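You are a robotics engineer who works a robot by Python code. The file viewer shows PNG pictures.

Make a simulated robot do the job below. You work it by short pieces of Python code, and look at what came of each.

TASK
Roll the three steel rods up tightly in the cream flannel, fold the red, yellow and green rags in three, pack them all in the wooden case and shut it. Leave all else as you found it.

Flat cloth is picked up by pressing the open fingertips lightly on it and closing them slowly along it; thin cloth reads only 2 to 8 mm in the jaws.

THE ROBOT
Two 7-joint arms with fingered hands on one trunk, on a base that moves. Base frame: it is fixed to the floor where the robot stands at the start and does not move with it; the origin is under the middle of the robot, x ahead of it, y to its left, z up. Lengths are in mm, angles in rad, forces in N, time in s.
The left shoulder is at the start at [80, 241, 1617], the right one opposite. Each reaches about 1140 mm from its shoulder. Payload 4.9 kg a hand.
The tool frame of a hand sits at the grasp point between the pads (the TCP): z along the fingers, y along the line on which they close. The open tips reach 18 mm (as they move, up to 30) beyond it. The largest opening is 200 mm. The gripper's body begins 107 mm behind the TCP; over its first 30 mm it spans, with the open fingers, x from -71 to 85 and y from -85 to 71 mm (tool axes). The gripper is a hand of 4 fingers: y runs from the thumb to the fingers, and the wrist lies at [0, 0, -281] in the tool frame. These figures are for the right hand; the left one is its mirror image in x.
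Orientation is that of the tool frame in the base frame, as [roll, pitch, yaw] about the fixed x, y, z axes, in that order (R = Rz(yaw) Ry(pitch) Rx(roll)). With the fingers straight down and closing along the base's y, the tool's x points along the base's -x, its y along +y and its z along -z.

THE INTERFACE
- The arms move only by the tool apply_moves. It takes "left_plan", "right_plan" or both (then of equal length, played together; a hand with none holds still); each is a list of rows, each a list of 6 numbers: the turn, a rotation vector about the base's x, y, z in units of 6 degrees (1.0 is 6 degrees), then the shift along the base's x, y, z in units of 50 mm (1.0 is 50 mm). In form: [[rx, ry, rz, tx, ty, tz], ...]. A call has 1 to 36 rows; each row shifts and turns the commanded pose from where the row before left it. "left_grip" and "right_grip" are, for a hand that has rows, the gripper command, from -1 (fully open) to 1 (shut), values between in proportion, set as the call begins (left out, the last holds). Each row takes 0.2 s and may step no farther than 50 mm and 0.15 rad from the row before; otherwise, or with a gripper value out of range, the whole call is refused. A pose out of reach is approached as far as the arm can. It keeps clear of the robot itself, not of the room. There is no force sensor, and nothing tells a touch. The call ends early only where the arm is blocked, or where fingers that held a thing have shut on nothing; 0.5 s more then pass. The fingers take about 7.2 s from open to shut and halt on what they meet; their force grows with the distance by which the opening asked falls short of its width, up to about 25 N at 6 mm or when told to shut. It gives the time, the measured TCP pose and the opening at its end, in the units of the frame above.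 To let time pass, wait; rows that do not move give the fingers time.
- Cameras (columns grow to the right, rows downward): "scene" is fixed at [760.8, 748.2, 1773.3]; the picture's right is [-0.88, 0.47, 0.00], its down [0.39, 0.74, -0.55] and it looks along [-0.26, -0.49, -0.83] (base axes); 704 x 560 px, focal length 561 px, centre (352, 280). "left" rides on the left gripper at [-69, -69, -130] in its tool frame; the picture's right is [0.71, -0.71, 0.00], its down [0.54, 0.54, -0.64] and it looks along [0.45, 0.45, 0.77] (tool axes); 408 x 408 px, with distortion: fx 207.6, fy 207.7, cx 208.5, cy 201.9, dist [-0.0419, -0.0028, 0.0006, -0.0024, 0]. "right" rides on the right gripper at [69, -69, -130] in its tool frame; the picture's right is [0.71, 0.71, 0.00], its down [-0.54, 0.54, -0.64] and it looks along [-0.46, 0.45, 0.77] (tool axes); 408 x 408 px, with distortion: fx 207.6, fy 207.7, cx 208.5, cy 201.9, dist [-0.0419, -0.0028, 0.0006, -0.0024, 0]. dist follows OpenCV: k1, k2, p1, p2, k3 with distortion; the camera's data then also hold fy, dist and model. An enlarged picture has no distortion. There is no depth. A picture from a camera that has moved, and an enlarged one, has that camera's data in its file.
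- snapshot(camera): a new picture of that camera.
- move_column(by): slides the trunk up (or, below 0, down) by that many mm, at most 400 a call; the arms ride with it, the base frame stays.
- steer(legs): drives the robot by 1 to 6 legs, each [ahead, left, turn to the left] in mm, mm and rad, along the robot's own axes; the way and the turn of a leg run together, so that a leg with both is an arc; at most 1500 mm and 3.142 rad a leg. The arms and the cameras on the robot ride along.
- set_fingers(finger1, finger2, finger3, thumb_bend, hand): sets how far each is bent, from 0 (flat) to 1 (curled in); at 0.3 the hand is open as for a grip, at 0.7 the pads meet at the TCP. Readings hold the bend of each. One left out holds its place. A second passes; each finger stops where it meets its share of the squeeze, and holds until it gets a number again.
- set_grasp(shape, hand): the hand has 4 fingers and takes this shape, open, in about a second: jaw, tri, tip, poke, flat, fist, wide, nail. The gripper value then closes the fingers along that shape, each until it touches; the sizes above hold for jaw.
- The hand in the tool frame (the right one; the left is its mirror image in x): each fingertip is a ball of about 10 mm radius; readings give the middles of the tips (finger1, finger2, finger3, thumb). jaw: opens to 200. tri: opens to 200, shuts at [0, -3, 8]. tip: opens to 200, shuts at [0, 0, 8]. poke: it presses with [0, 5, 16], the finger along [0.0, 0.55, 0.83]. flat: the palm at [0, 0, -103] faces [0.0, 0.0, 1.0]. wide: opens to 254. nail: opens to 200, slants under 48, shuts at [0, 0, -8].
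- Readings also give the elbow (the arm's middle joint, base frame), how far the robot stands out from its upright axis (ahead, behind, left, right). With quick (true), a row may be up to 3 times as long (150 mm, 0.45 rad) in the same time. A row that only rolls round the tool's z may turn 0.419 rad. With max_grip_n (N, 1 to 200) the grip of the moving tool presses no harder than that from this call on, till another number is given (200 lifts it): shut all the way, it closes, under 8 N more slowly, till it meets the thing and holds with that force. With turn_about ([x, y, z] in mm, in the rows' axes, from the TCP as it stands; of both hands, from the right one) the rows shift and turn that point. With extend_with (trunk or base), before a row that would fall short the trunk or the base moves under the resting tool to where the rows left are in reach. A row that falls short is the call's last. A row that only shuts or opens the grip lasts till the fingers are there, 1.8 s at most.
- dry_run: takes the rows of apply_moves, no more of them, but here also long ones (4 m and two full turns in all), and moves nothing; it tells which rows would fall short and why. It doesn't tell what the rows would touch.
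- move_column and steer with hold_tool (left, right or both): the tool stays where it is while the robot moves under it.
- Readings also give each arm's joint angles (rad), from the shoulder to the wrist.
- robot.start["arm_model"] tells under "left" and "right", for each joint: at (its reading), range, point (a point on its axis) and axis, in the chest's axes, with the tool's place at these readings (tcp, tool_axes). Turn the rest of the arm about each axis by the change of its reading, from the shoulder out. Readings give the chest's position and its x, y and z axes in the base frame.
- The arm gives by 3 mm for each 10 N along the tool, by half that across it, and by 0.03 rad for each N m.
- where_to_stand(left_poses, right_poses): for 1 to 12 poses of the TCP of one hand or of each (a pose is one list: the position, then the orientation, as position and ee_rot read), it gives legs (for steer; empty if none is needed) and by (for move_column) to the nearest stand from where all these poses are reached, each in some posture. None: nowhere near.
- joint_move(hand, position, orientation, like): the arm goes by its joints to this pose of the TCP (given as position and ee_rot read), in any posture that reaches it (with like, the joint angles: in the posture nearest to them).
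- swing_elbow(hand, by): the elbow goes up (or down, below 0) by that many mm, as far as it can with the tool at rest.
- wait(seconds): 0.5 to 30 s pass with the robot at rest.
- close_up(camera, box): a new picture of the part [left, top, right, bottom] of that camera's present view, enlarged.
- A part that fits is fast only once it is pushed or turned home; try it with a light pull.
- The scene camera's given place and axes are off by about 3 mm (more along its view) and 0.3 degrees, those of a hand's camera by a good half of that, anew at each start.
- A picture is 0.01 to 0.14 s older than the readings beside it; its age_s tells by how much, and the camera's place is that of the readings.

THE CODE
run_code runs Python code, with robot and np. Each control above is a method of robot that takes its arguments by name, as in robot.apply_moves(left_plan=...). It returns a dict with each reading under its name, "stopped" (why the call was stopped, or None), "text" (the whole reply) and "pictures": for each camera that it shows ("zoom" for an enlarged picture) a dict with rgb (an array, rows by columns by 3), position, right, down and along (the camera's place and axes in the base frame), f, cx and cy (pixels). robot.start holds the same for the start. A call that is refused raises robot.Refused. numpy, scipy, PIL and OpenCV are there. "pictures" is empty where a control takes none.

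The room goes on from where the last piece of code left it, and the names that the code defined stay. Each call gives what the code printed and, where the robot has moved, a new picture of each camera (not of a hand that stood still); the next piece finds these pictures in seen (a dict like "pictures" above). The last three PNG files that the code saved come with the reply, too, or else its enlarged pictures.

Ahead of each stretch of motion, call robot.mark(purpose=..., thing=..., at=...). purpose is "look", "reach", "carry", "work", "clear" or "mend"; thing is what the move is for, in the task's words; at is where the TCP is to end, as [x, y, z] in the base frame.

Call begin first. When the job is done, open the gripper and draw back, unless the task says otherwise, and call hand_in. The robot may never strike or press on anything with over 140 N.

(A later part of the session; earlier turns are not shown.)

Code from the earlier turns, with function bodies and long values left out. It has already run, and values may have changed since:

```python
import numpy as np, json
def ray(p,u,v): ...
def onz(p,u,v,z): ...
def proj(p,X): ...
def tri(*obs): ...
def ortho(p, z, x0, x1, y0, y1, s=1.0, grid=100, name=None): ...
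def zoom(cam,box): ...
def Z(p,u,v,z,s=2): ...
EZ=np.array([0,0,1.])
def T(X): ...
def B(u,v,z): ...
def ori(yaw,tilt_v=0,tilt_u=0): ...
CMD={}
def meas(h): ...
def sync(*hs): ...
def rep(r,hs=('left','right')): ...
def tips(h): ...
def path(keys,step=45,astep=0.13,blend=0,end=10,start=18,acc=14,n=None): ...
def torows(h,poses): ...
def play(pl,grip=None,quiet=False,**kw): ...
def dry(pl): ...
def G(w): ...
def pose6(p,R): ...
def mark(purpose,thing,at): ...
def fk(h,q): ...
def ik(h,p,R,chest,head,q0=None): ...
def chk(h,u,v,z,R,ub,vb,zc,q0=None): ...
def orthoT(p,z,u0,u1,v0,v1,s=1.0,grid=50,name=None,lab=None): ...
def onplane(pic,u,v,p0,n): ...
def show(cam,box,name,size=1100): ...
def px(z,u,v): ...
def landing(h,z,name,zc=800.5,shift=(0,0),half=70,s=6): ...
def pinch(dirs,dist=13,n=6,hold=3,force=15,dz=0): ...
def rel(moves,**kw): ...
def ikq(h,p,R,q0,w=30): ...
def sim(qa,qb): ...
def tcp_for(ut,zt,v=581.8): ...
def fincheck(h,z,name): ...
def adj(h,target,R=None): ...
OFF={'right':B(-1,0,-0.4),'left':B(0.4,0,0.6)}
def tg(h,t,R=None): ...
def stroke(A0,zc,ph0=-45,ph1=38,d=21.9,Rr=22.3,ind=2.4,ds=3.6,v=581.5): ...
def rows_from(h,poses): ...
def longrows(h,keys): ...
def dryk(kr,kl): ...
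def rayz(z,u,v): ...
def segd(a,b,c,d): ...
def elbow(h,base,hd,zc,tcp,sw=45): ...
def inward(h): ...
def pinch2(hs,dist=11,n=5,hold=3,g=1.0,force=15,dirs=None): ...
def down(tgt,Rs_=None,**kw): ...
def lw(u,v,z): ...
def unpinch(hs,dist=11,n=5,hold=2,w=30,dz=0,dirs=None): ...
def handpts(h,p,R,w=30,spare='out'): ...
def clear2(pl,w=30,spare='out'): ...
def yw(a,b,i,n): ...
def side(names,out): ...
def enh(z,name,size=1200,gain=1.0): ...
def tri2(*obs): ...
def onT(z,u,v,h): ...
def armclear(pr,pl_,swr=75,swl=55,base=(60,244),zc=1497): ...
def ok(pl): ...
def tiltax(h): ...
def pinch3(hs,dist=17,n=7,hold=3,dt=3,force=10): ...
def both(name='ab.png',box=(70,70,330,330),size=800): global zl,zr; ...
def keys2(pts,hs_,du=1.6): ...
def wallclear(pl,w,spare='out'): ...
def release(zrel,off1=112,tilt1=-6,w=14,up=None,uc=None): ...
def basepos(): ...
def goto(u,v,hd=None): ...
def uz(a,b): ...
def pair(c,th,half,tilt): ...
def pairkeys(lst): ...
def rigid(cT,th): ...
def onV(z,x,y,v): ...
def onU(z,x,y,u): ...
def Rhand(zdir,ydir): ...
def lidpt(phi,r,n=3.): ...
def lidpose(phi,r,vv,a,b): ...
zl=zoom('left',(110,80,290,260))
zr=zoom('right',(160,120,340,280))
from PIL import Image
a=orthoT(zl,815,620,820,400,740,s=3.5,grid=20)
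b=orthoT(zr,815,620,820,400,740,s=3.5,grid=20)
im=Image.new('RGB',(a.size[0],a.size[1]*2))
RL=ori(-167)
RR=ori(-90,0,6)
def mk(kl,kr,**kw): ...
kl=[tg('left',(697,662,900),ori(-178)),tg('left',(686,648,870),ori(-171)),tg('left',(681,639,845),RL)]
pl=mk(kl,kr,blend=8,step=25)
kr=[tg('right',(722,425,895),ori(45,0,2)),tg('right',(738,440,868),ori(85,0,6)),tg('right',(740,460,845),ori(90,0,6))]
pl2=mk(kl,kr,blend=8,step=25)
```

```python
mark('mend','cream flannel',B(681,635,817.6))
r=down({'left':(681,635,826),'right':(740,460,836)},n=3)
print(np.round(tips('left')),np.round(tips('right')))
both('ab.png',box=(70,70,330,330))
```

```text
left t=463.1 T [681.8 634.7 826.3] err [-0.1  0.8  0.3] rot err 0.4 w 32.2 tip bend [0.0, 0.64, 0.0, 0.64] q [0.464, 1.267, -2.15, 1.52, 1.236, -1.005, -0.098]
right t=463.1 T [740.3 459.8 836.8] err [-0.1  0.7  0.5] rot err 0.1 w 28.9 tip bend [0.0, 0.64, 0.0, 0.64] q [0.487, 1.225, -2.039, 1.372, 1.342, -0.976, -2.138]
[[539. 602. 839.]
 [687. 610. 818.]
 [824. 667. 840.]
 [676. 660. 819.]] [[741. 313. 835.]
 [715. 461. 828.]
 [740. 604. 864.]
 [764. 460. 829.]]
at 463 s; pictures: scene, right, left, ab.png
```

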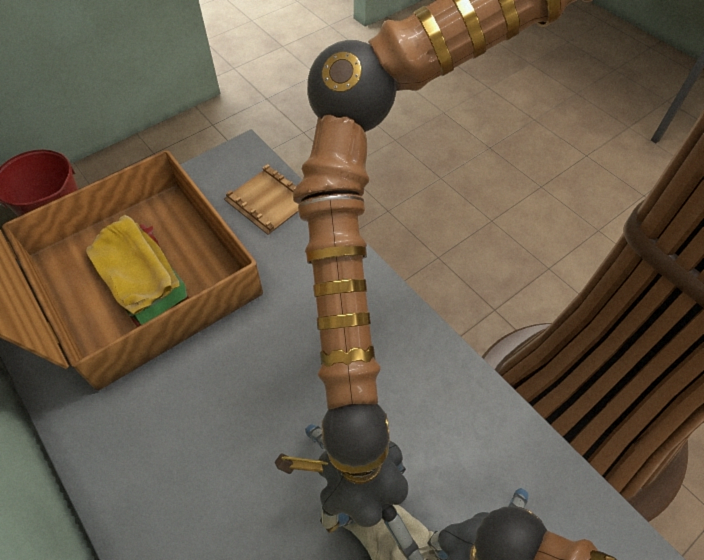

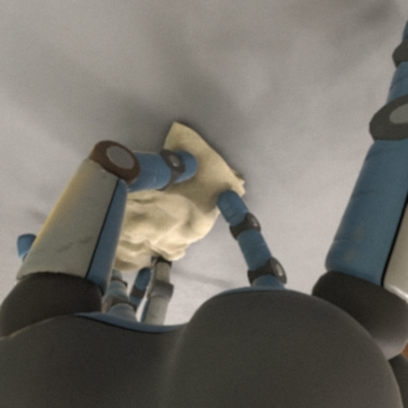

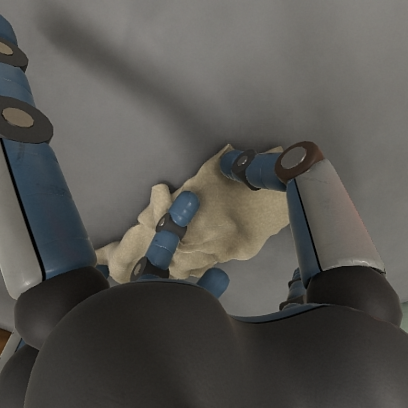

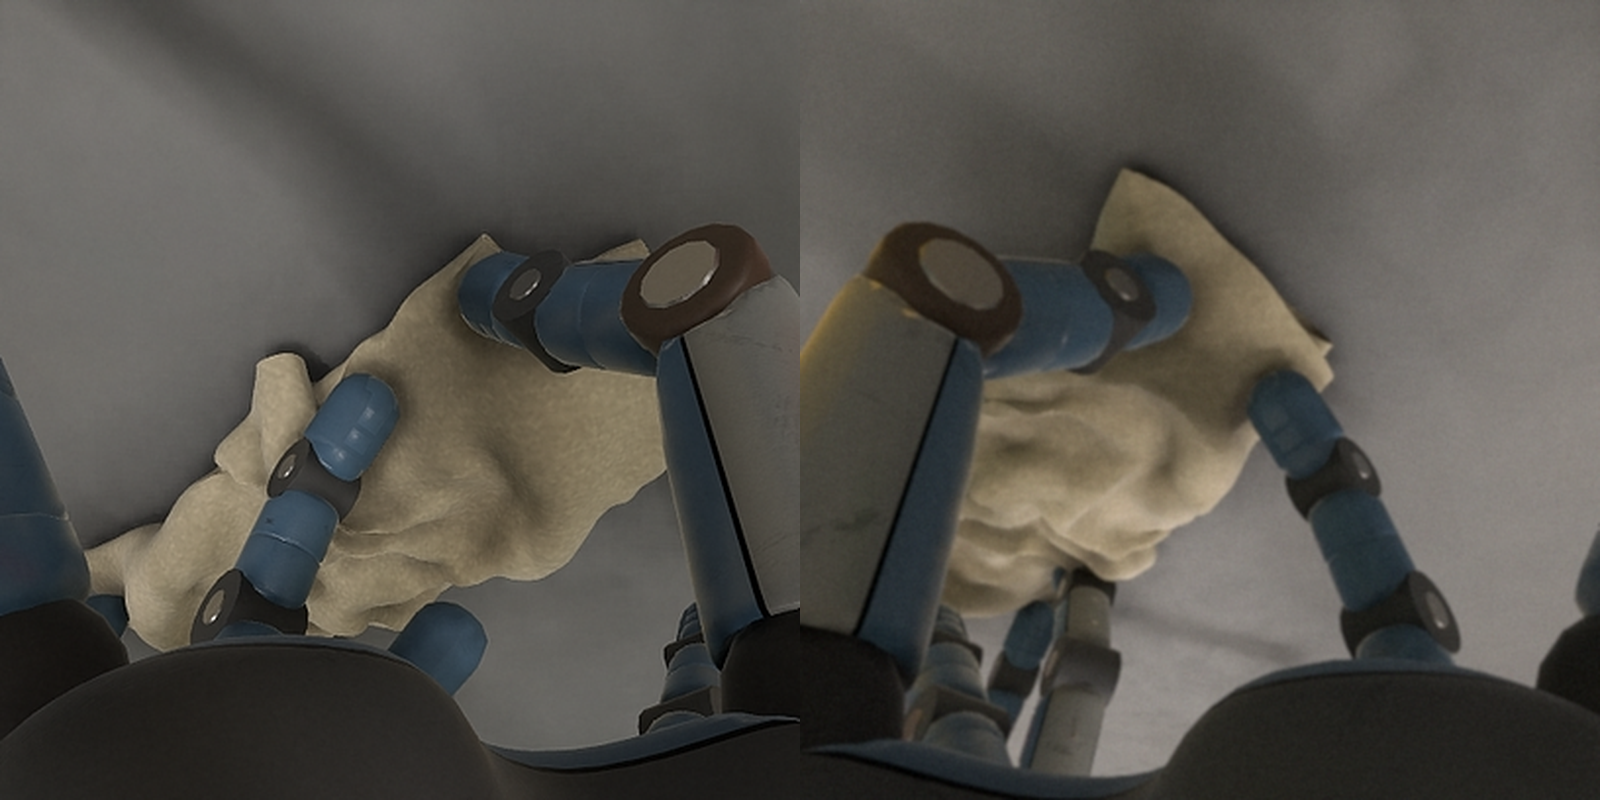

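```python
r=down({'left':(680.5,635,817.6),'right':(740,460,818.6)},n=4)
print(np.round(tips('left')),np.round(tips('right')))
both('ab.png',box=(70,70,330,330))
```

```text
left t=464.2 T [680.2 635.2 820. ] err [-0.4  1.   2.7] rot err 0.3 w 32.7 tip bend [0.0, 0.64, 0.0, 0.63] q [0.463, 1.253, -2.152, 1.504, 1.23, -1.002, -0.096]
right t=464.2 T [739.7 459.7 821.1] err [-0.4  0.4  3. ] rot err 0.1 w 30.1 tip bend [0.0, 0.64, 0.0, 0.64] q [0.476, 1.197, -2.039, 1.33, 1.337, -0.962, -2.159]
[[538. 601. 833.]
 [685. 611. 811.]
 [822. 669. 834.]
 [674. 660. 812.]] [[740. 313. 819.]
 [716. 461. 813.]
 [739. 604. 849.]
 [763. 460. 813.]]
at 464 s; pictures: scene, right, left, ab.png
```

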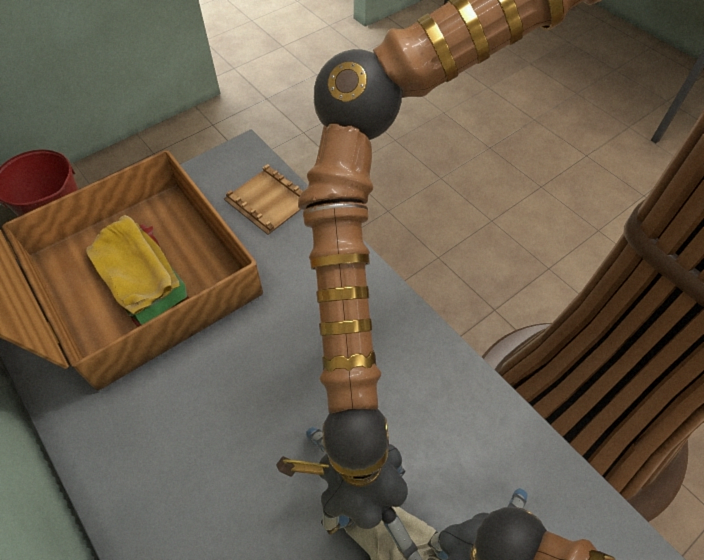

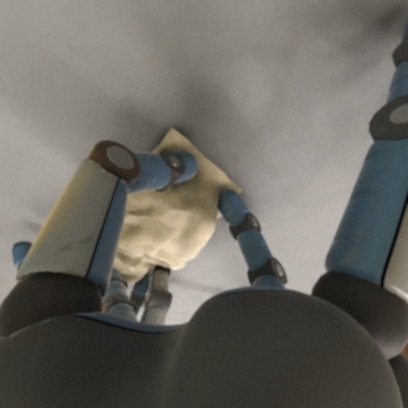

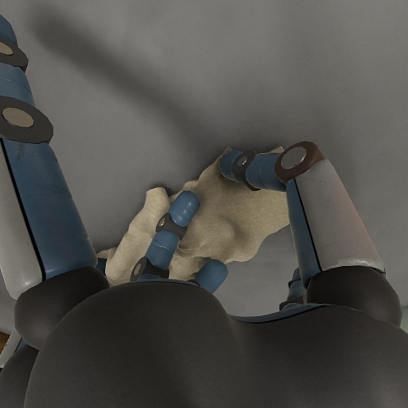

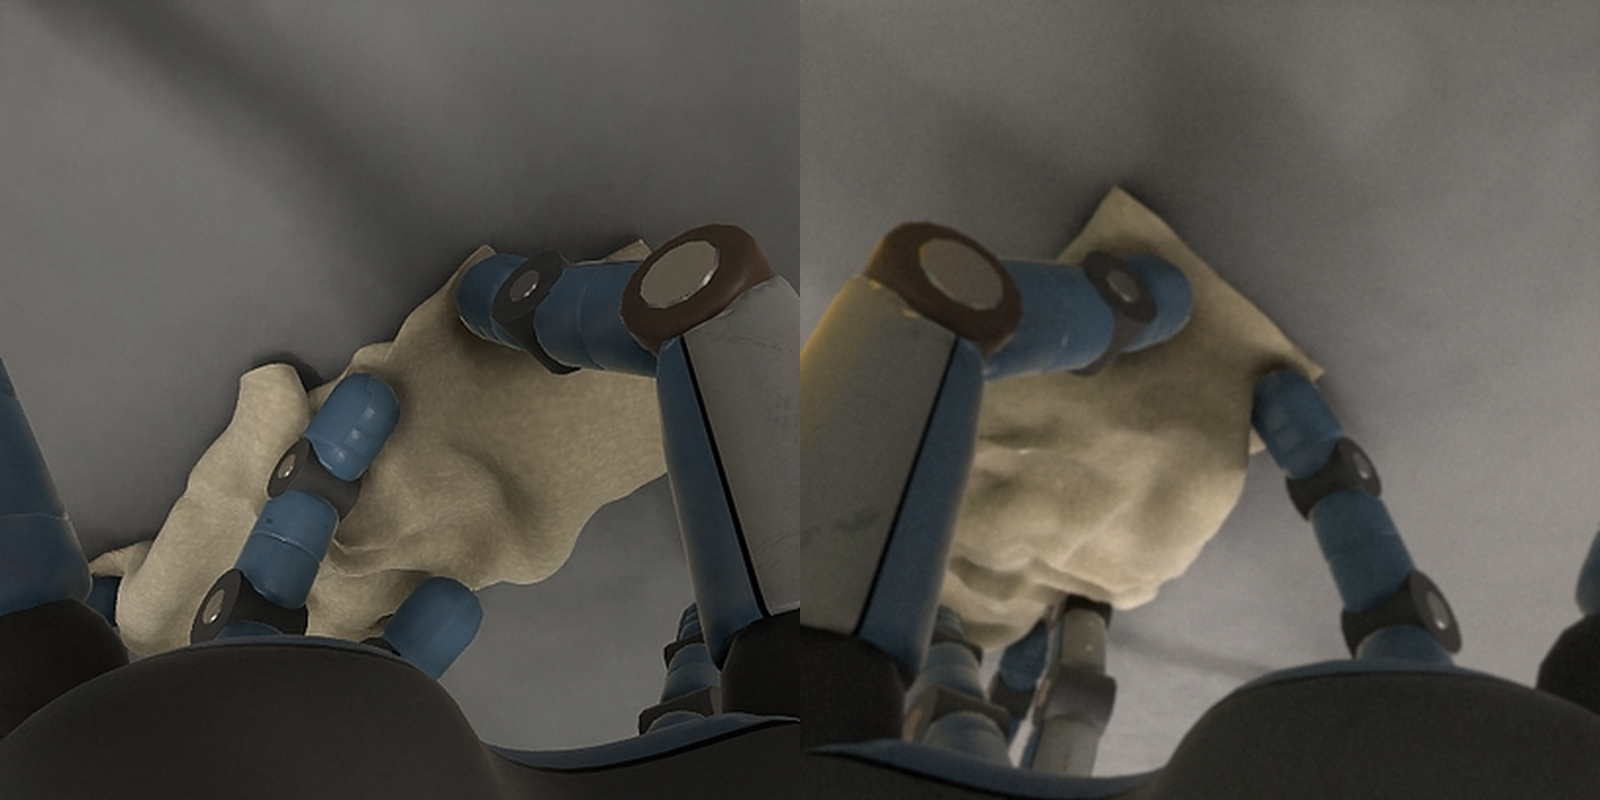

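```python
zl=zoom('left',(60,110,320,370));zr=zoom('right',(60,90,290,320))
a=orthoT(zl,815,620,820,400,740,s=3.5,grid=20)
b=orthoT(zr,815,620,820,400,740,s=3.5,grid=20)
im=Image.new('RGB',(a.size[0],a.size[1]*2));im.paste(a,(0,0));im.paste(b,(0,a.size[1]));im.save('o.png')
z=show('scene',(300,460,460,560),'s.png',1200)
```

```text
at 464 s; pictures: o.png, s.png
```

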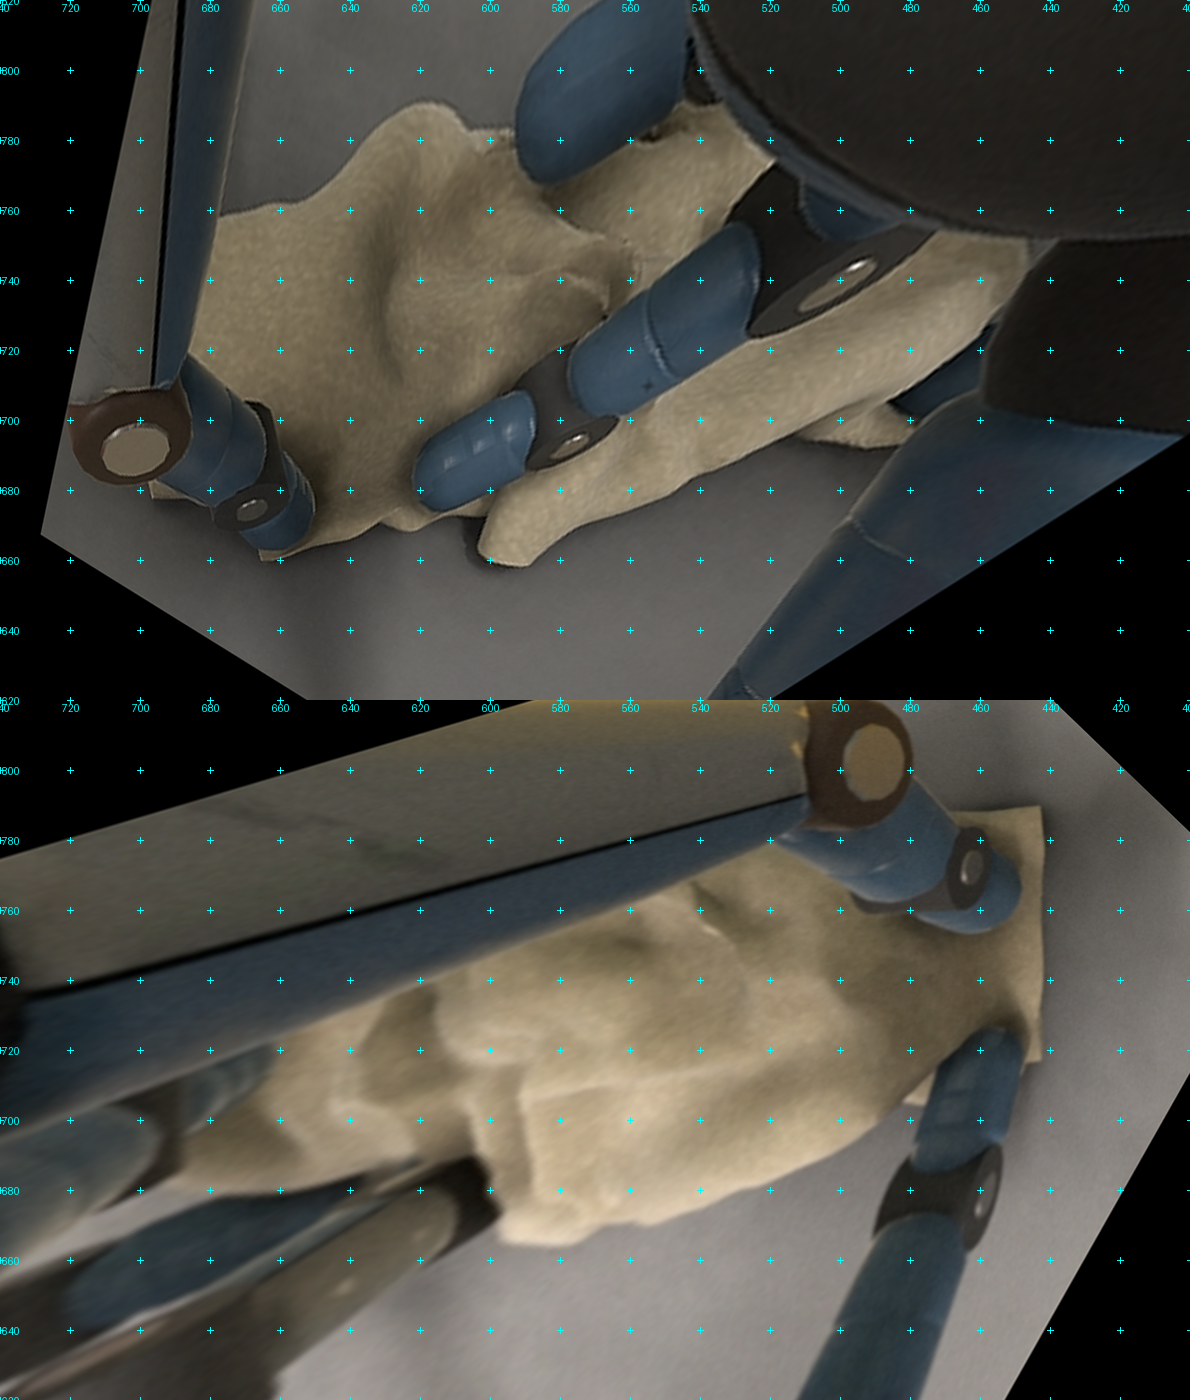

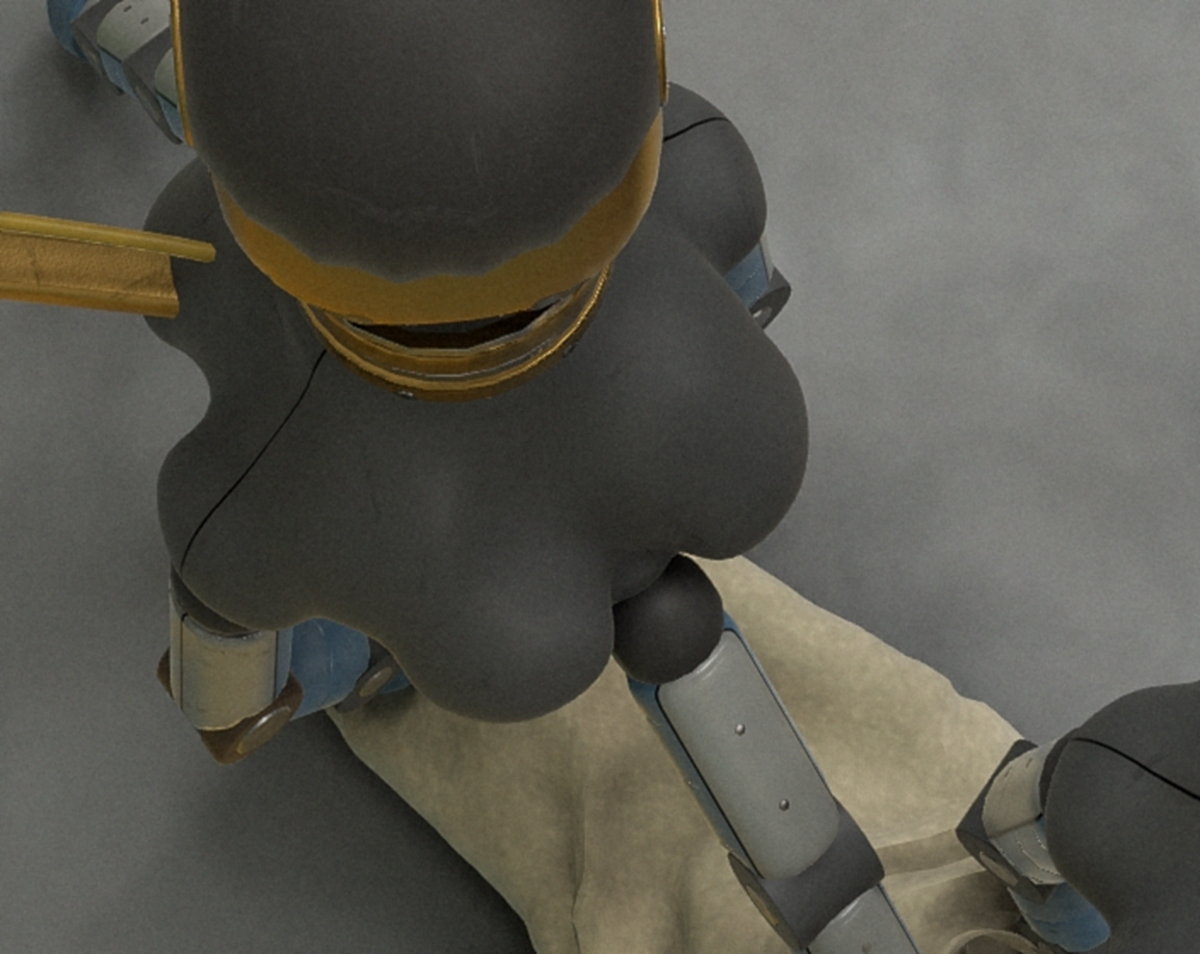

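```python
mark('mend','cream flannel',B(740,436,820))
pL,RLc=CMD['left'];pR,RRc=CMD['right'];d=-inward('left')
n=6;rowsL=[];rowsR=[]
for i in range(n+3):
    f=min(1,(i+1)/n)
    rowsL.append((pL+d*14*f+EZ*0.8*f,RLc))
    rowsR.append((pR+B(0,-24*(i+1)/(n+3),min(1,(i+1)/2)*1.0),RRc))
r=play({'left':rowsL,'right':rowsR},grip={'left':1.0},max_grip_n=10)
print(np.round(tips('left')),np.round(tips('right')))
def look2(name='o.png',z=815,u0=620,u1=820,v0=380,v1=760,s=3.2,bl=(60,90,330,360),br=(60,90,330,360)):
    global zl,zr
    zl=zoom('left',bl);zr=zoom('right',br)
    a=orthoT(zl,z,u0,u1,v0,v1,s=s,grid=20);b=orthoT(zr,z,u0,u1,v0,v1,s=s,grid=20)
    im=Image.new('RGB',(a.size[0],a.size[1]*2));im.paste(a,(0,0));im.paste(b,(0,a.size[1]));im.save(name)
both('ab.png');look2()
```

```text
left t=466.5 T [677.8 647.3 821.5] err [ 0.3 -0.6  3.4] rot err 0.2 w 0.0 tip bend [0.14, 0.69, 0.14, 0.7] q [0.489, 1.269, -2.168, 1.531, 1.229, -0.988, -0.094]
right t=466.5 T [740.5 437.8 820.8] err [0.4 2.4 1.7] rot err 0.1 w 29.5 tip bend [0.0, 0.64, 0.0, 0.64] q [0.513, 1.211, -2.059, 1.346, 1.351, -0.948, -2.183]
[[549. 617. 825.]
 [681. 636. 813.]
 [807. 678. 825.]
 [676. 655. 813.]] [[741. 291. 818.]
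 [717. 440. 812.]
 [740. 582. 849.]
 [766. 438. 813.]]
at 466 s; pictures: scene, right, left, ab.png, o.png
```

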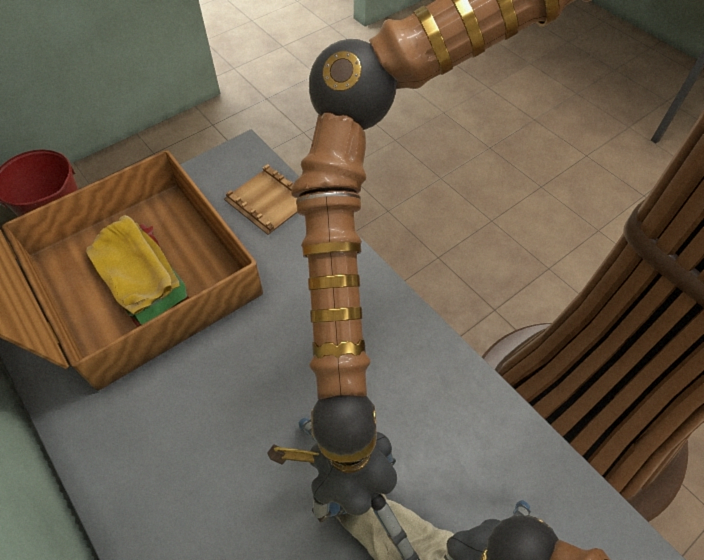

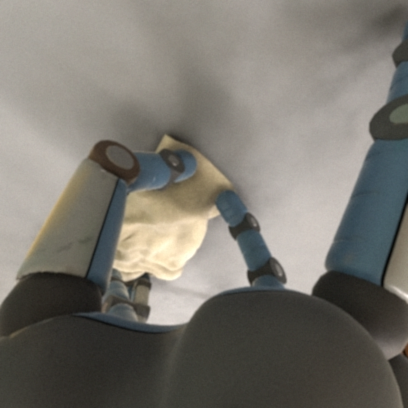

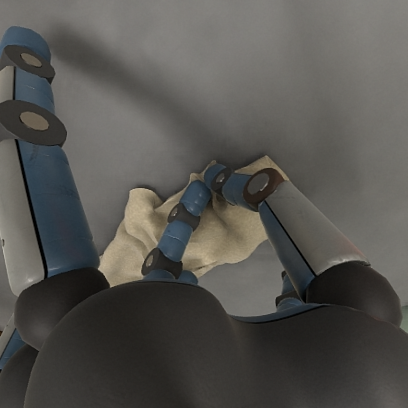

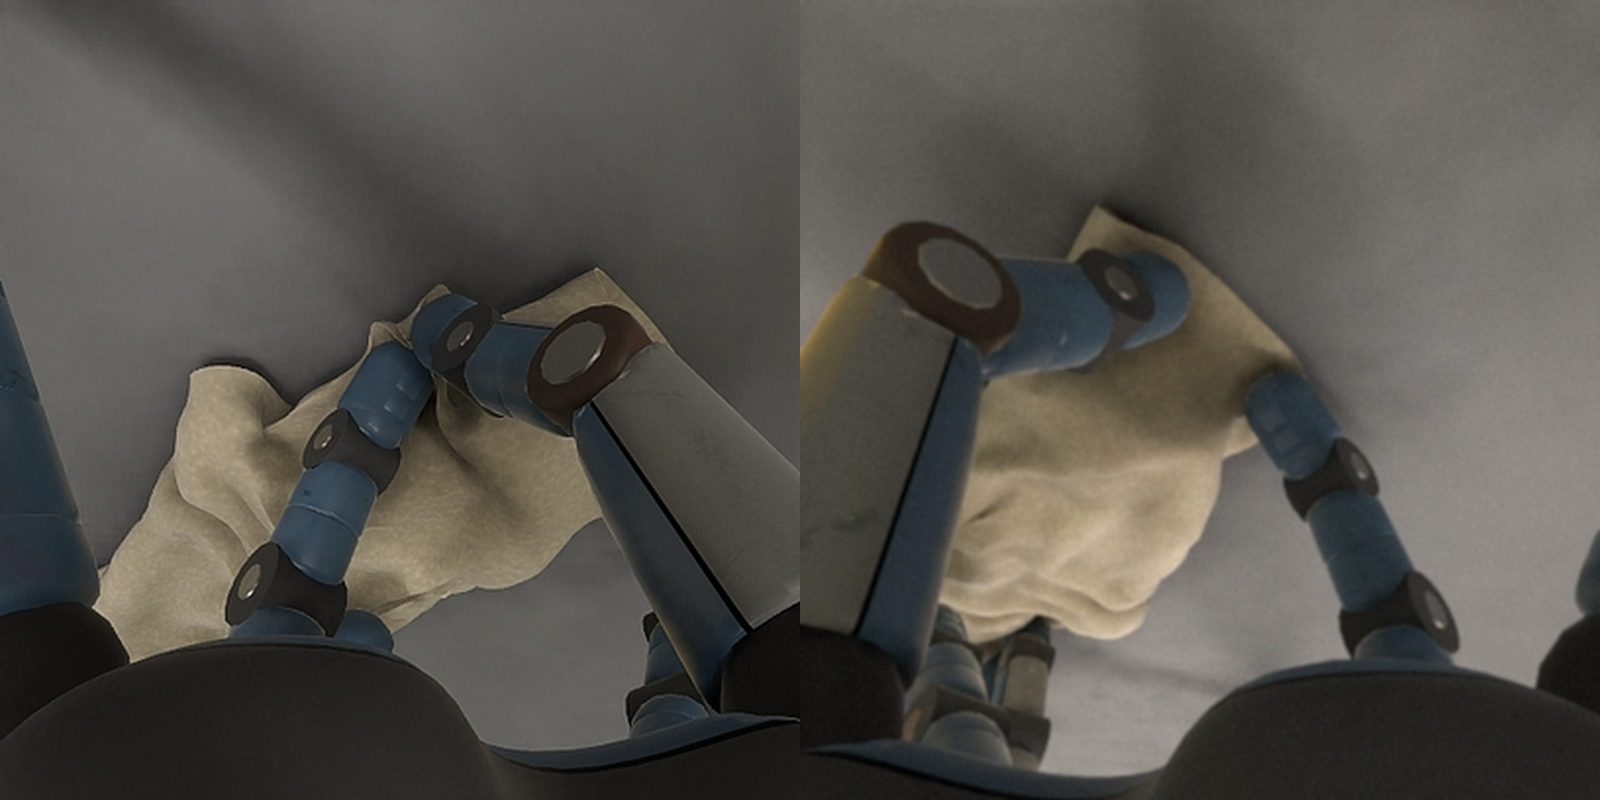

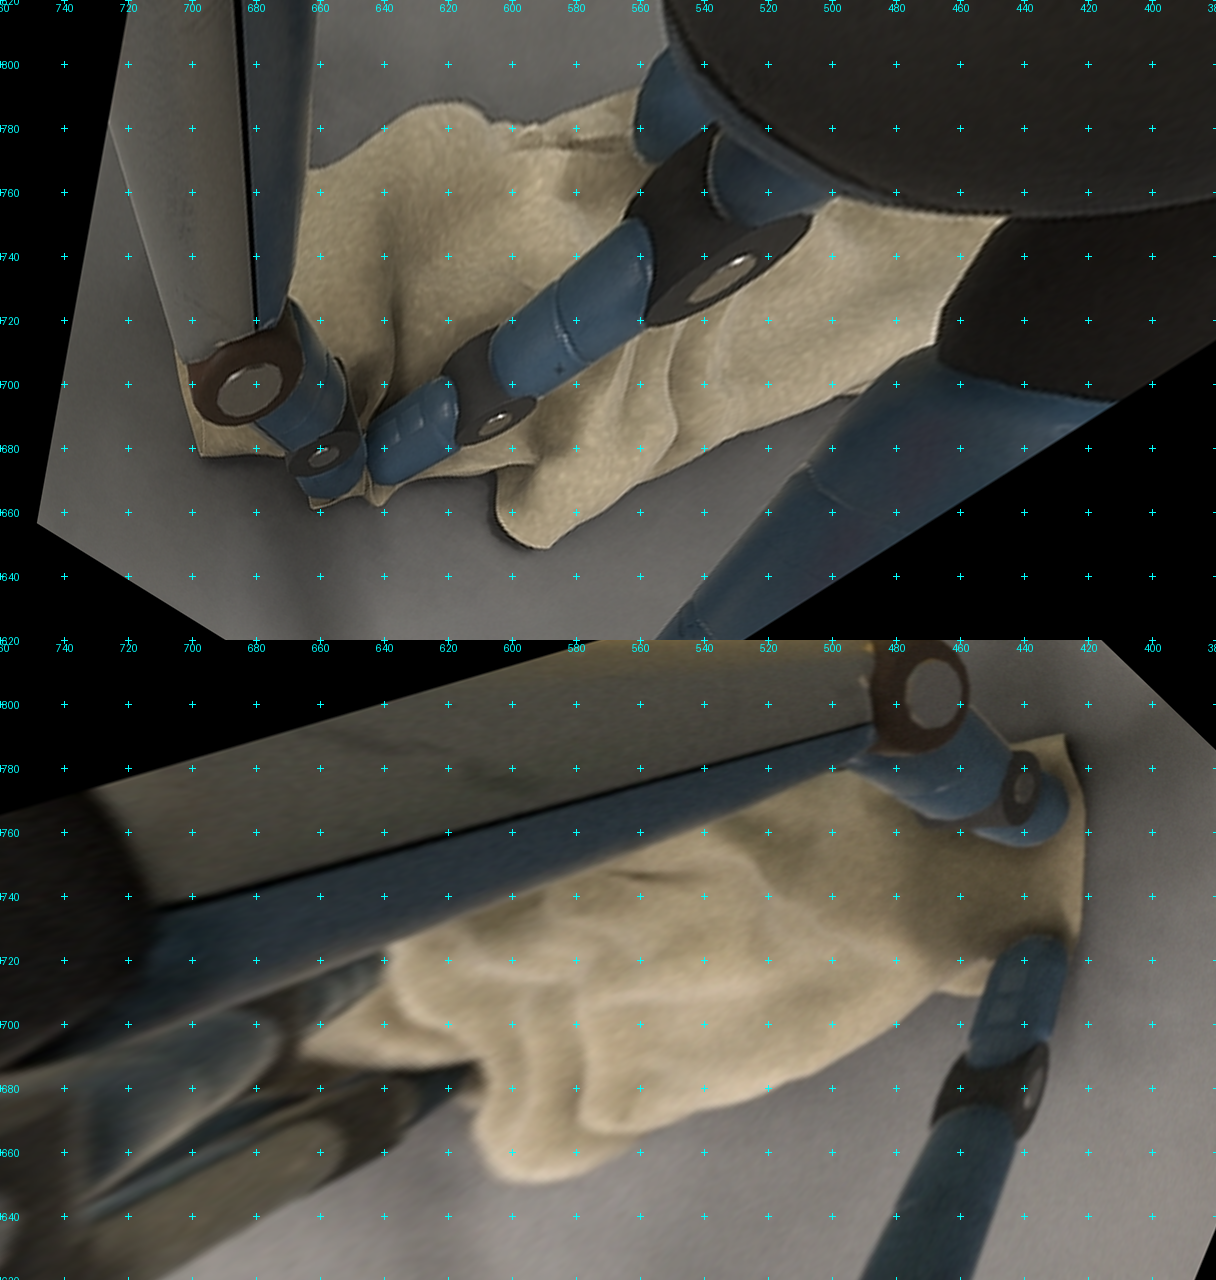

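```python
mark('mend','cream flannel',B(682,685,825))
pl=rel({'left':[(0,8,6),(5,38,7)],'right':[(0,-4,0),(0,-20,0)]},n=9)
r=play(pl)
print(np.round(tips('left')),np.round(tips('right')))
both('ab.png');look2()
```

```text
left t=468.8 T [682.2 686.9 825. ] err [-0.3  1.1 -0.1] rot err 0.2 w 0.0 tip bend [0.26, 0.69, 0.26, 0.7] q [0.553, 1.29, -2.189, 1.55, 1.239, -0.976, -0.145]
right t=468.8 T [740.5 418.2 820.6] err [0.4 2.8 1.5] rot err 0.2 w 30.1 tip bend [0.0, 0.64, 0.0, 0.64] q [0.55, 1.211, -2.065, 1.353, 1.353, -0.949, -2.211]
[[568. 660. 819.]
 [685. 677. 815.]
 [795. 713. 818.]
 [680. 695. 817.]] [[741. 271. 818.]
 [715. 419. 813.]
 [740. 562. 849.]
 [766. 419. 812.]]
at 469 s; pictures: scene, right, left, ab.png, o.png
```

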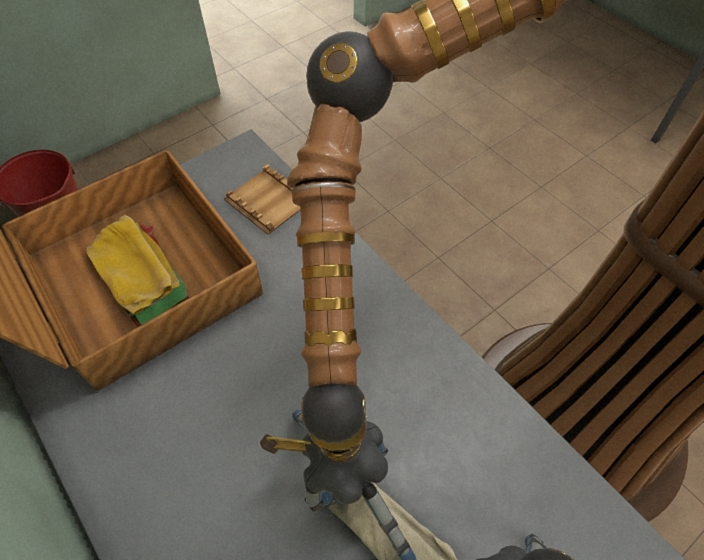

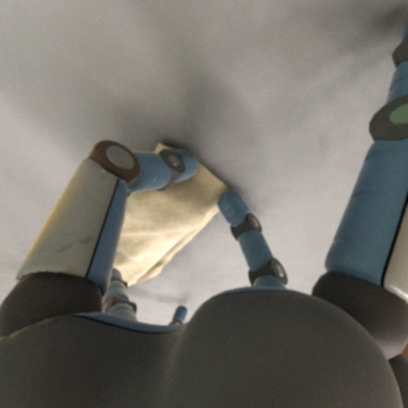

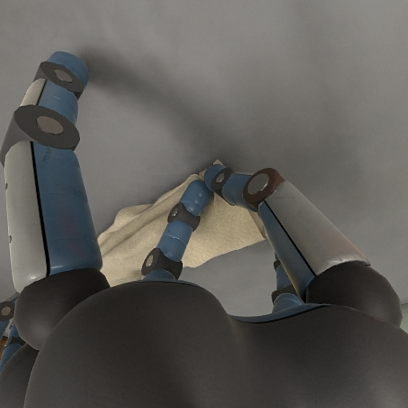

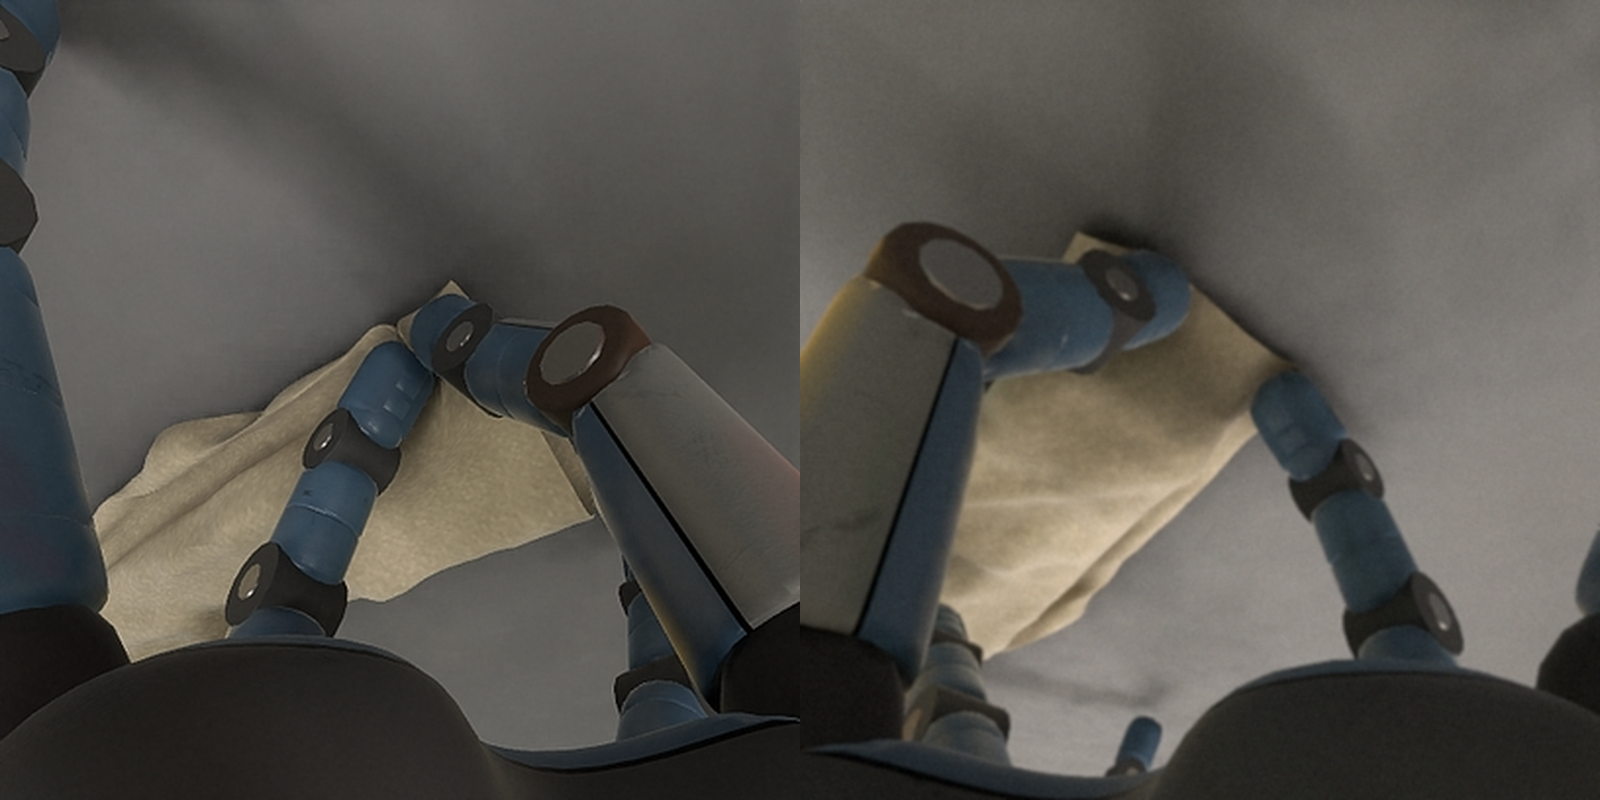

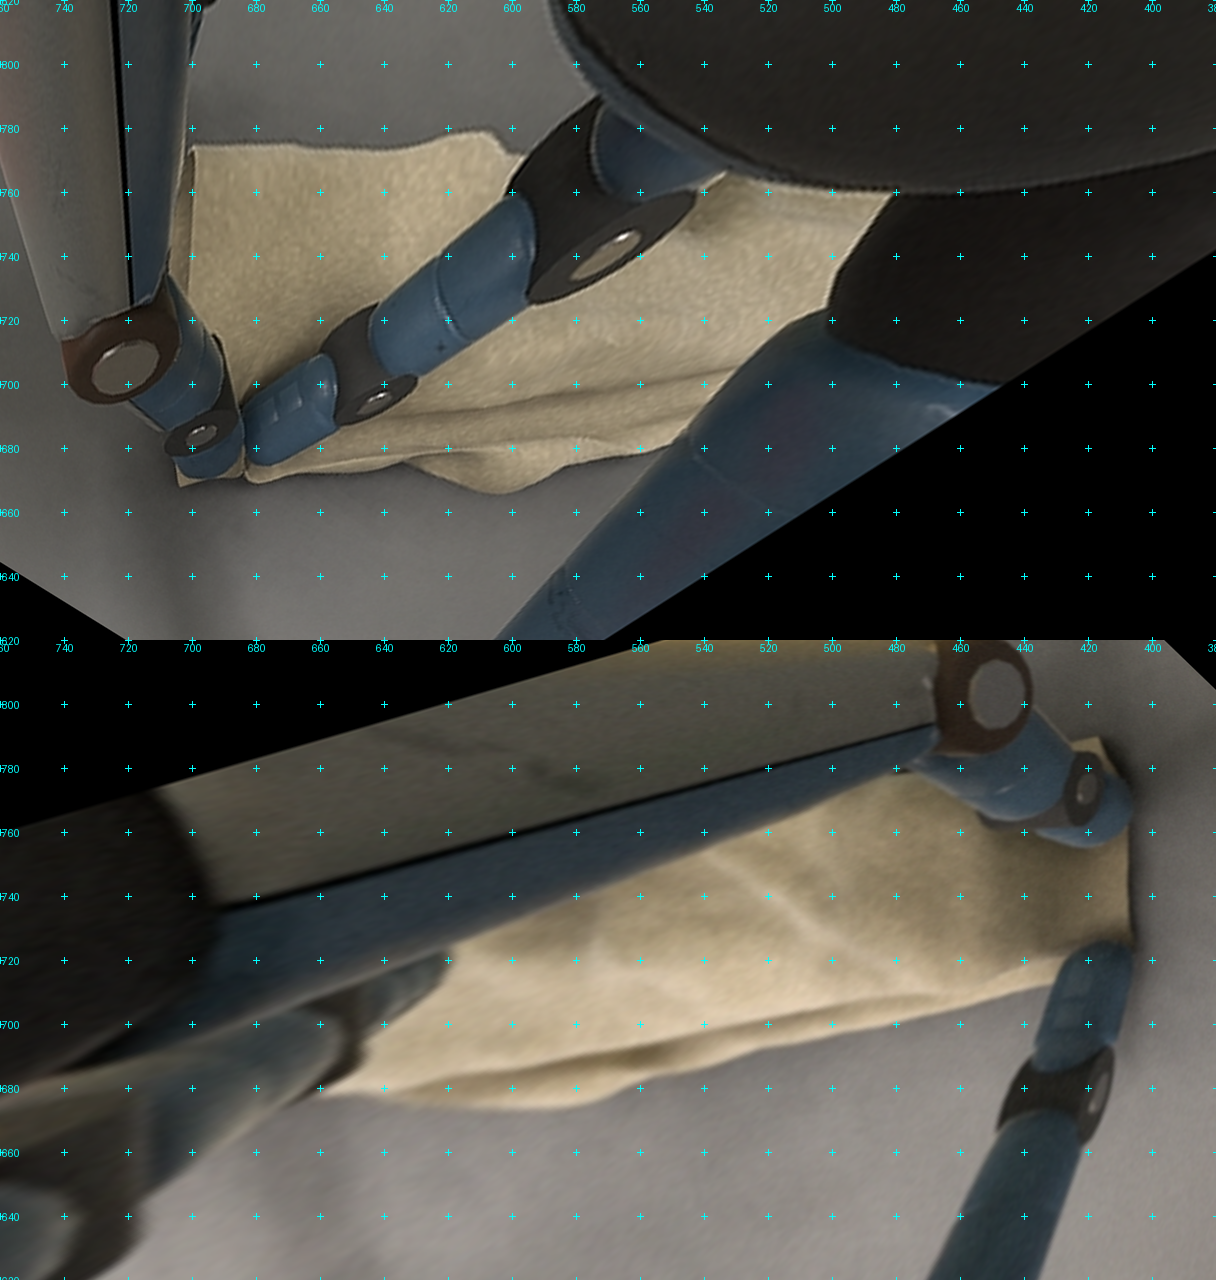

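```python
mark('clear','cream flannel',B(700,690,900))
pL,RLc=CMD['left'];pR,RRc=CMD['right'];d=-inward('left')
rowsL=[(pL+d*10*min(1,(i+1)/4)+EZ*1.0*(i+1),RLc) for i in range(5)]
rowsR=[(pR+EZ*z,RRc) for z in (2,6,12,20,30)]
r=play({'left':rowsL,'right':rowsR},grip={'left':G(50)},quiet=True)
pl=path({'left':[(CMD['left'][0]+EZ*25,RLc),tg('left',(705,690,905),ori(-160))],'right':[(CMD['right'][0]+B(0,-10,25),RRc),tg('right',(715,380,910),ori(50))]},blend=10,step=30,start=8)
print(clear2(pl,50))
r=play(pl)
both('ab.png');look2()
```

```text
[60, 65, 74, 84, 95, 107, 120, 131, 136]
left t=472.3 T [704.7 690.3 903.9] err [ 0.1  0.3 -0.5] rot err 0.1 w 51.1 tip bend [0.0, 0.6, 0.0, 0.6] q [0.588, 1.393, -2.107, 1.639, 1.323, -1.059, -0.052]
right t=472.3 T [715.3 380.9 910.2] err [-0.3  1.4 -0.2] rot err 0.3 w 29.4 tip bend [0.0, 0.64, 0.0, 0.64] q [0.658, 1.337, -2.032, 1.627, 1.278, -1.134, -1.358]
at 472 s; pictures: scene, right, left, ab.png, o.png
```

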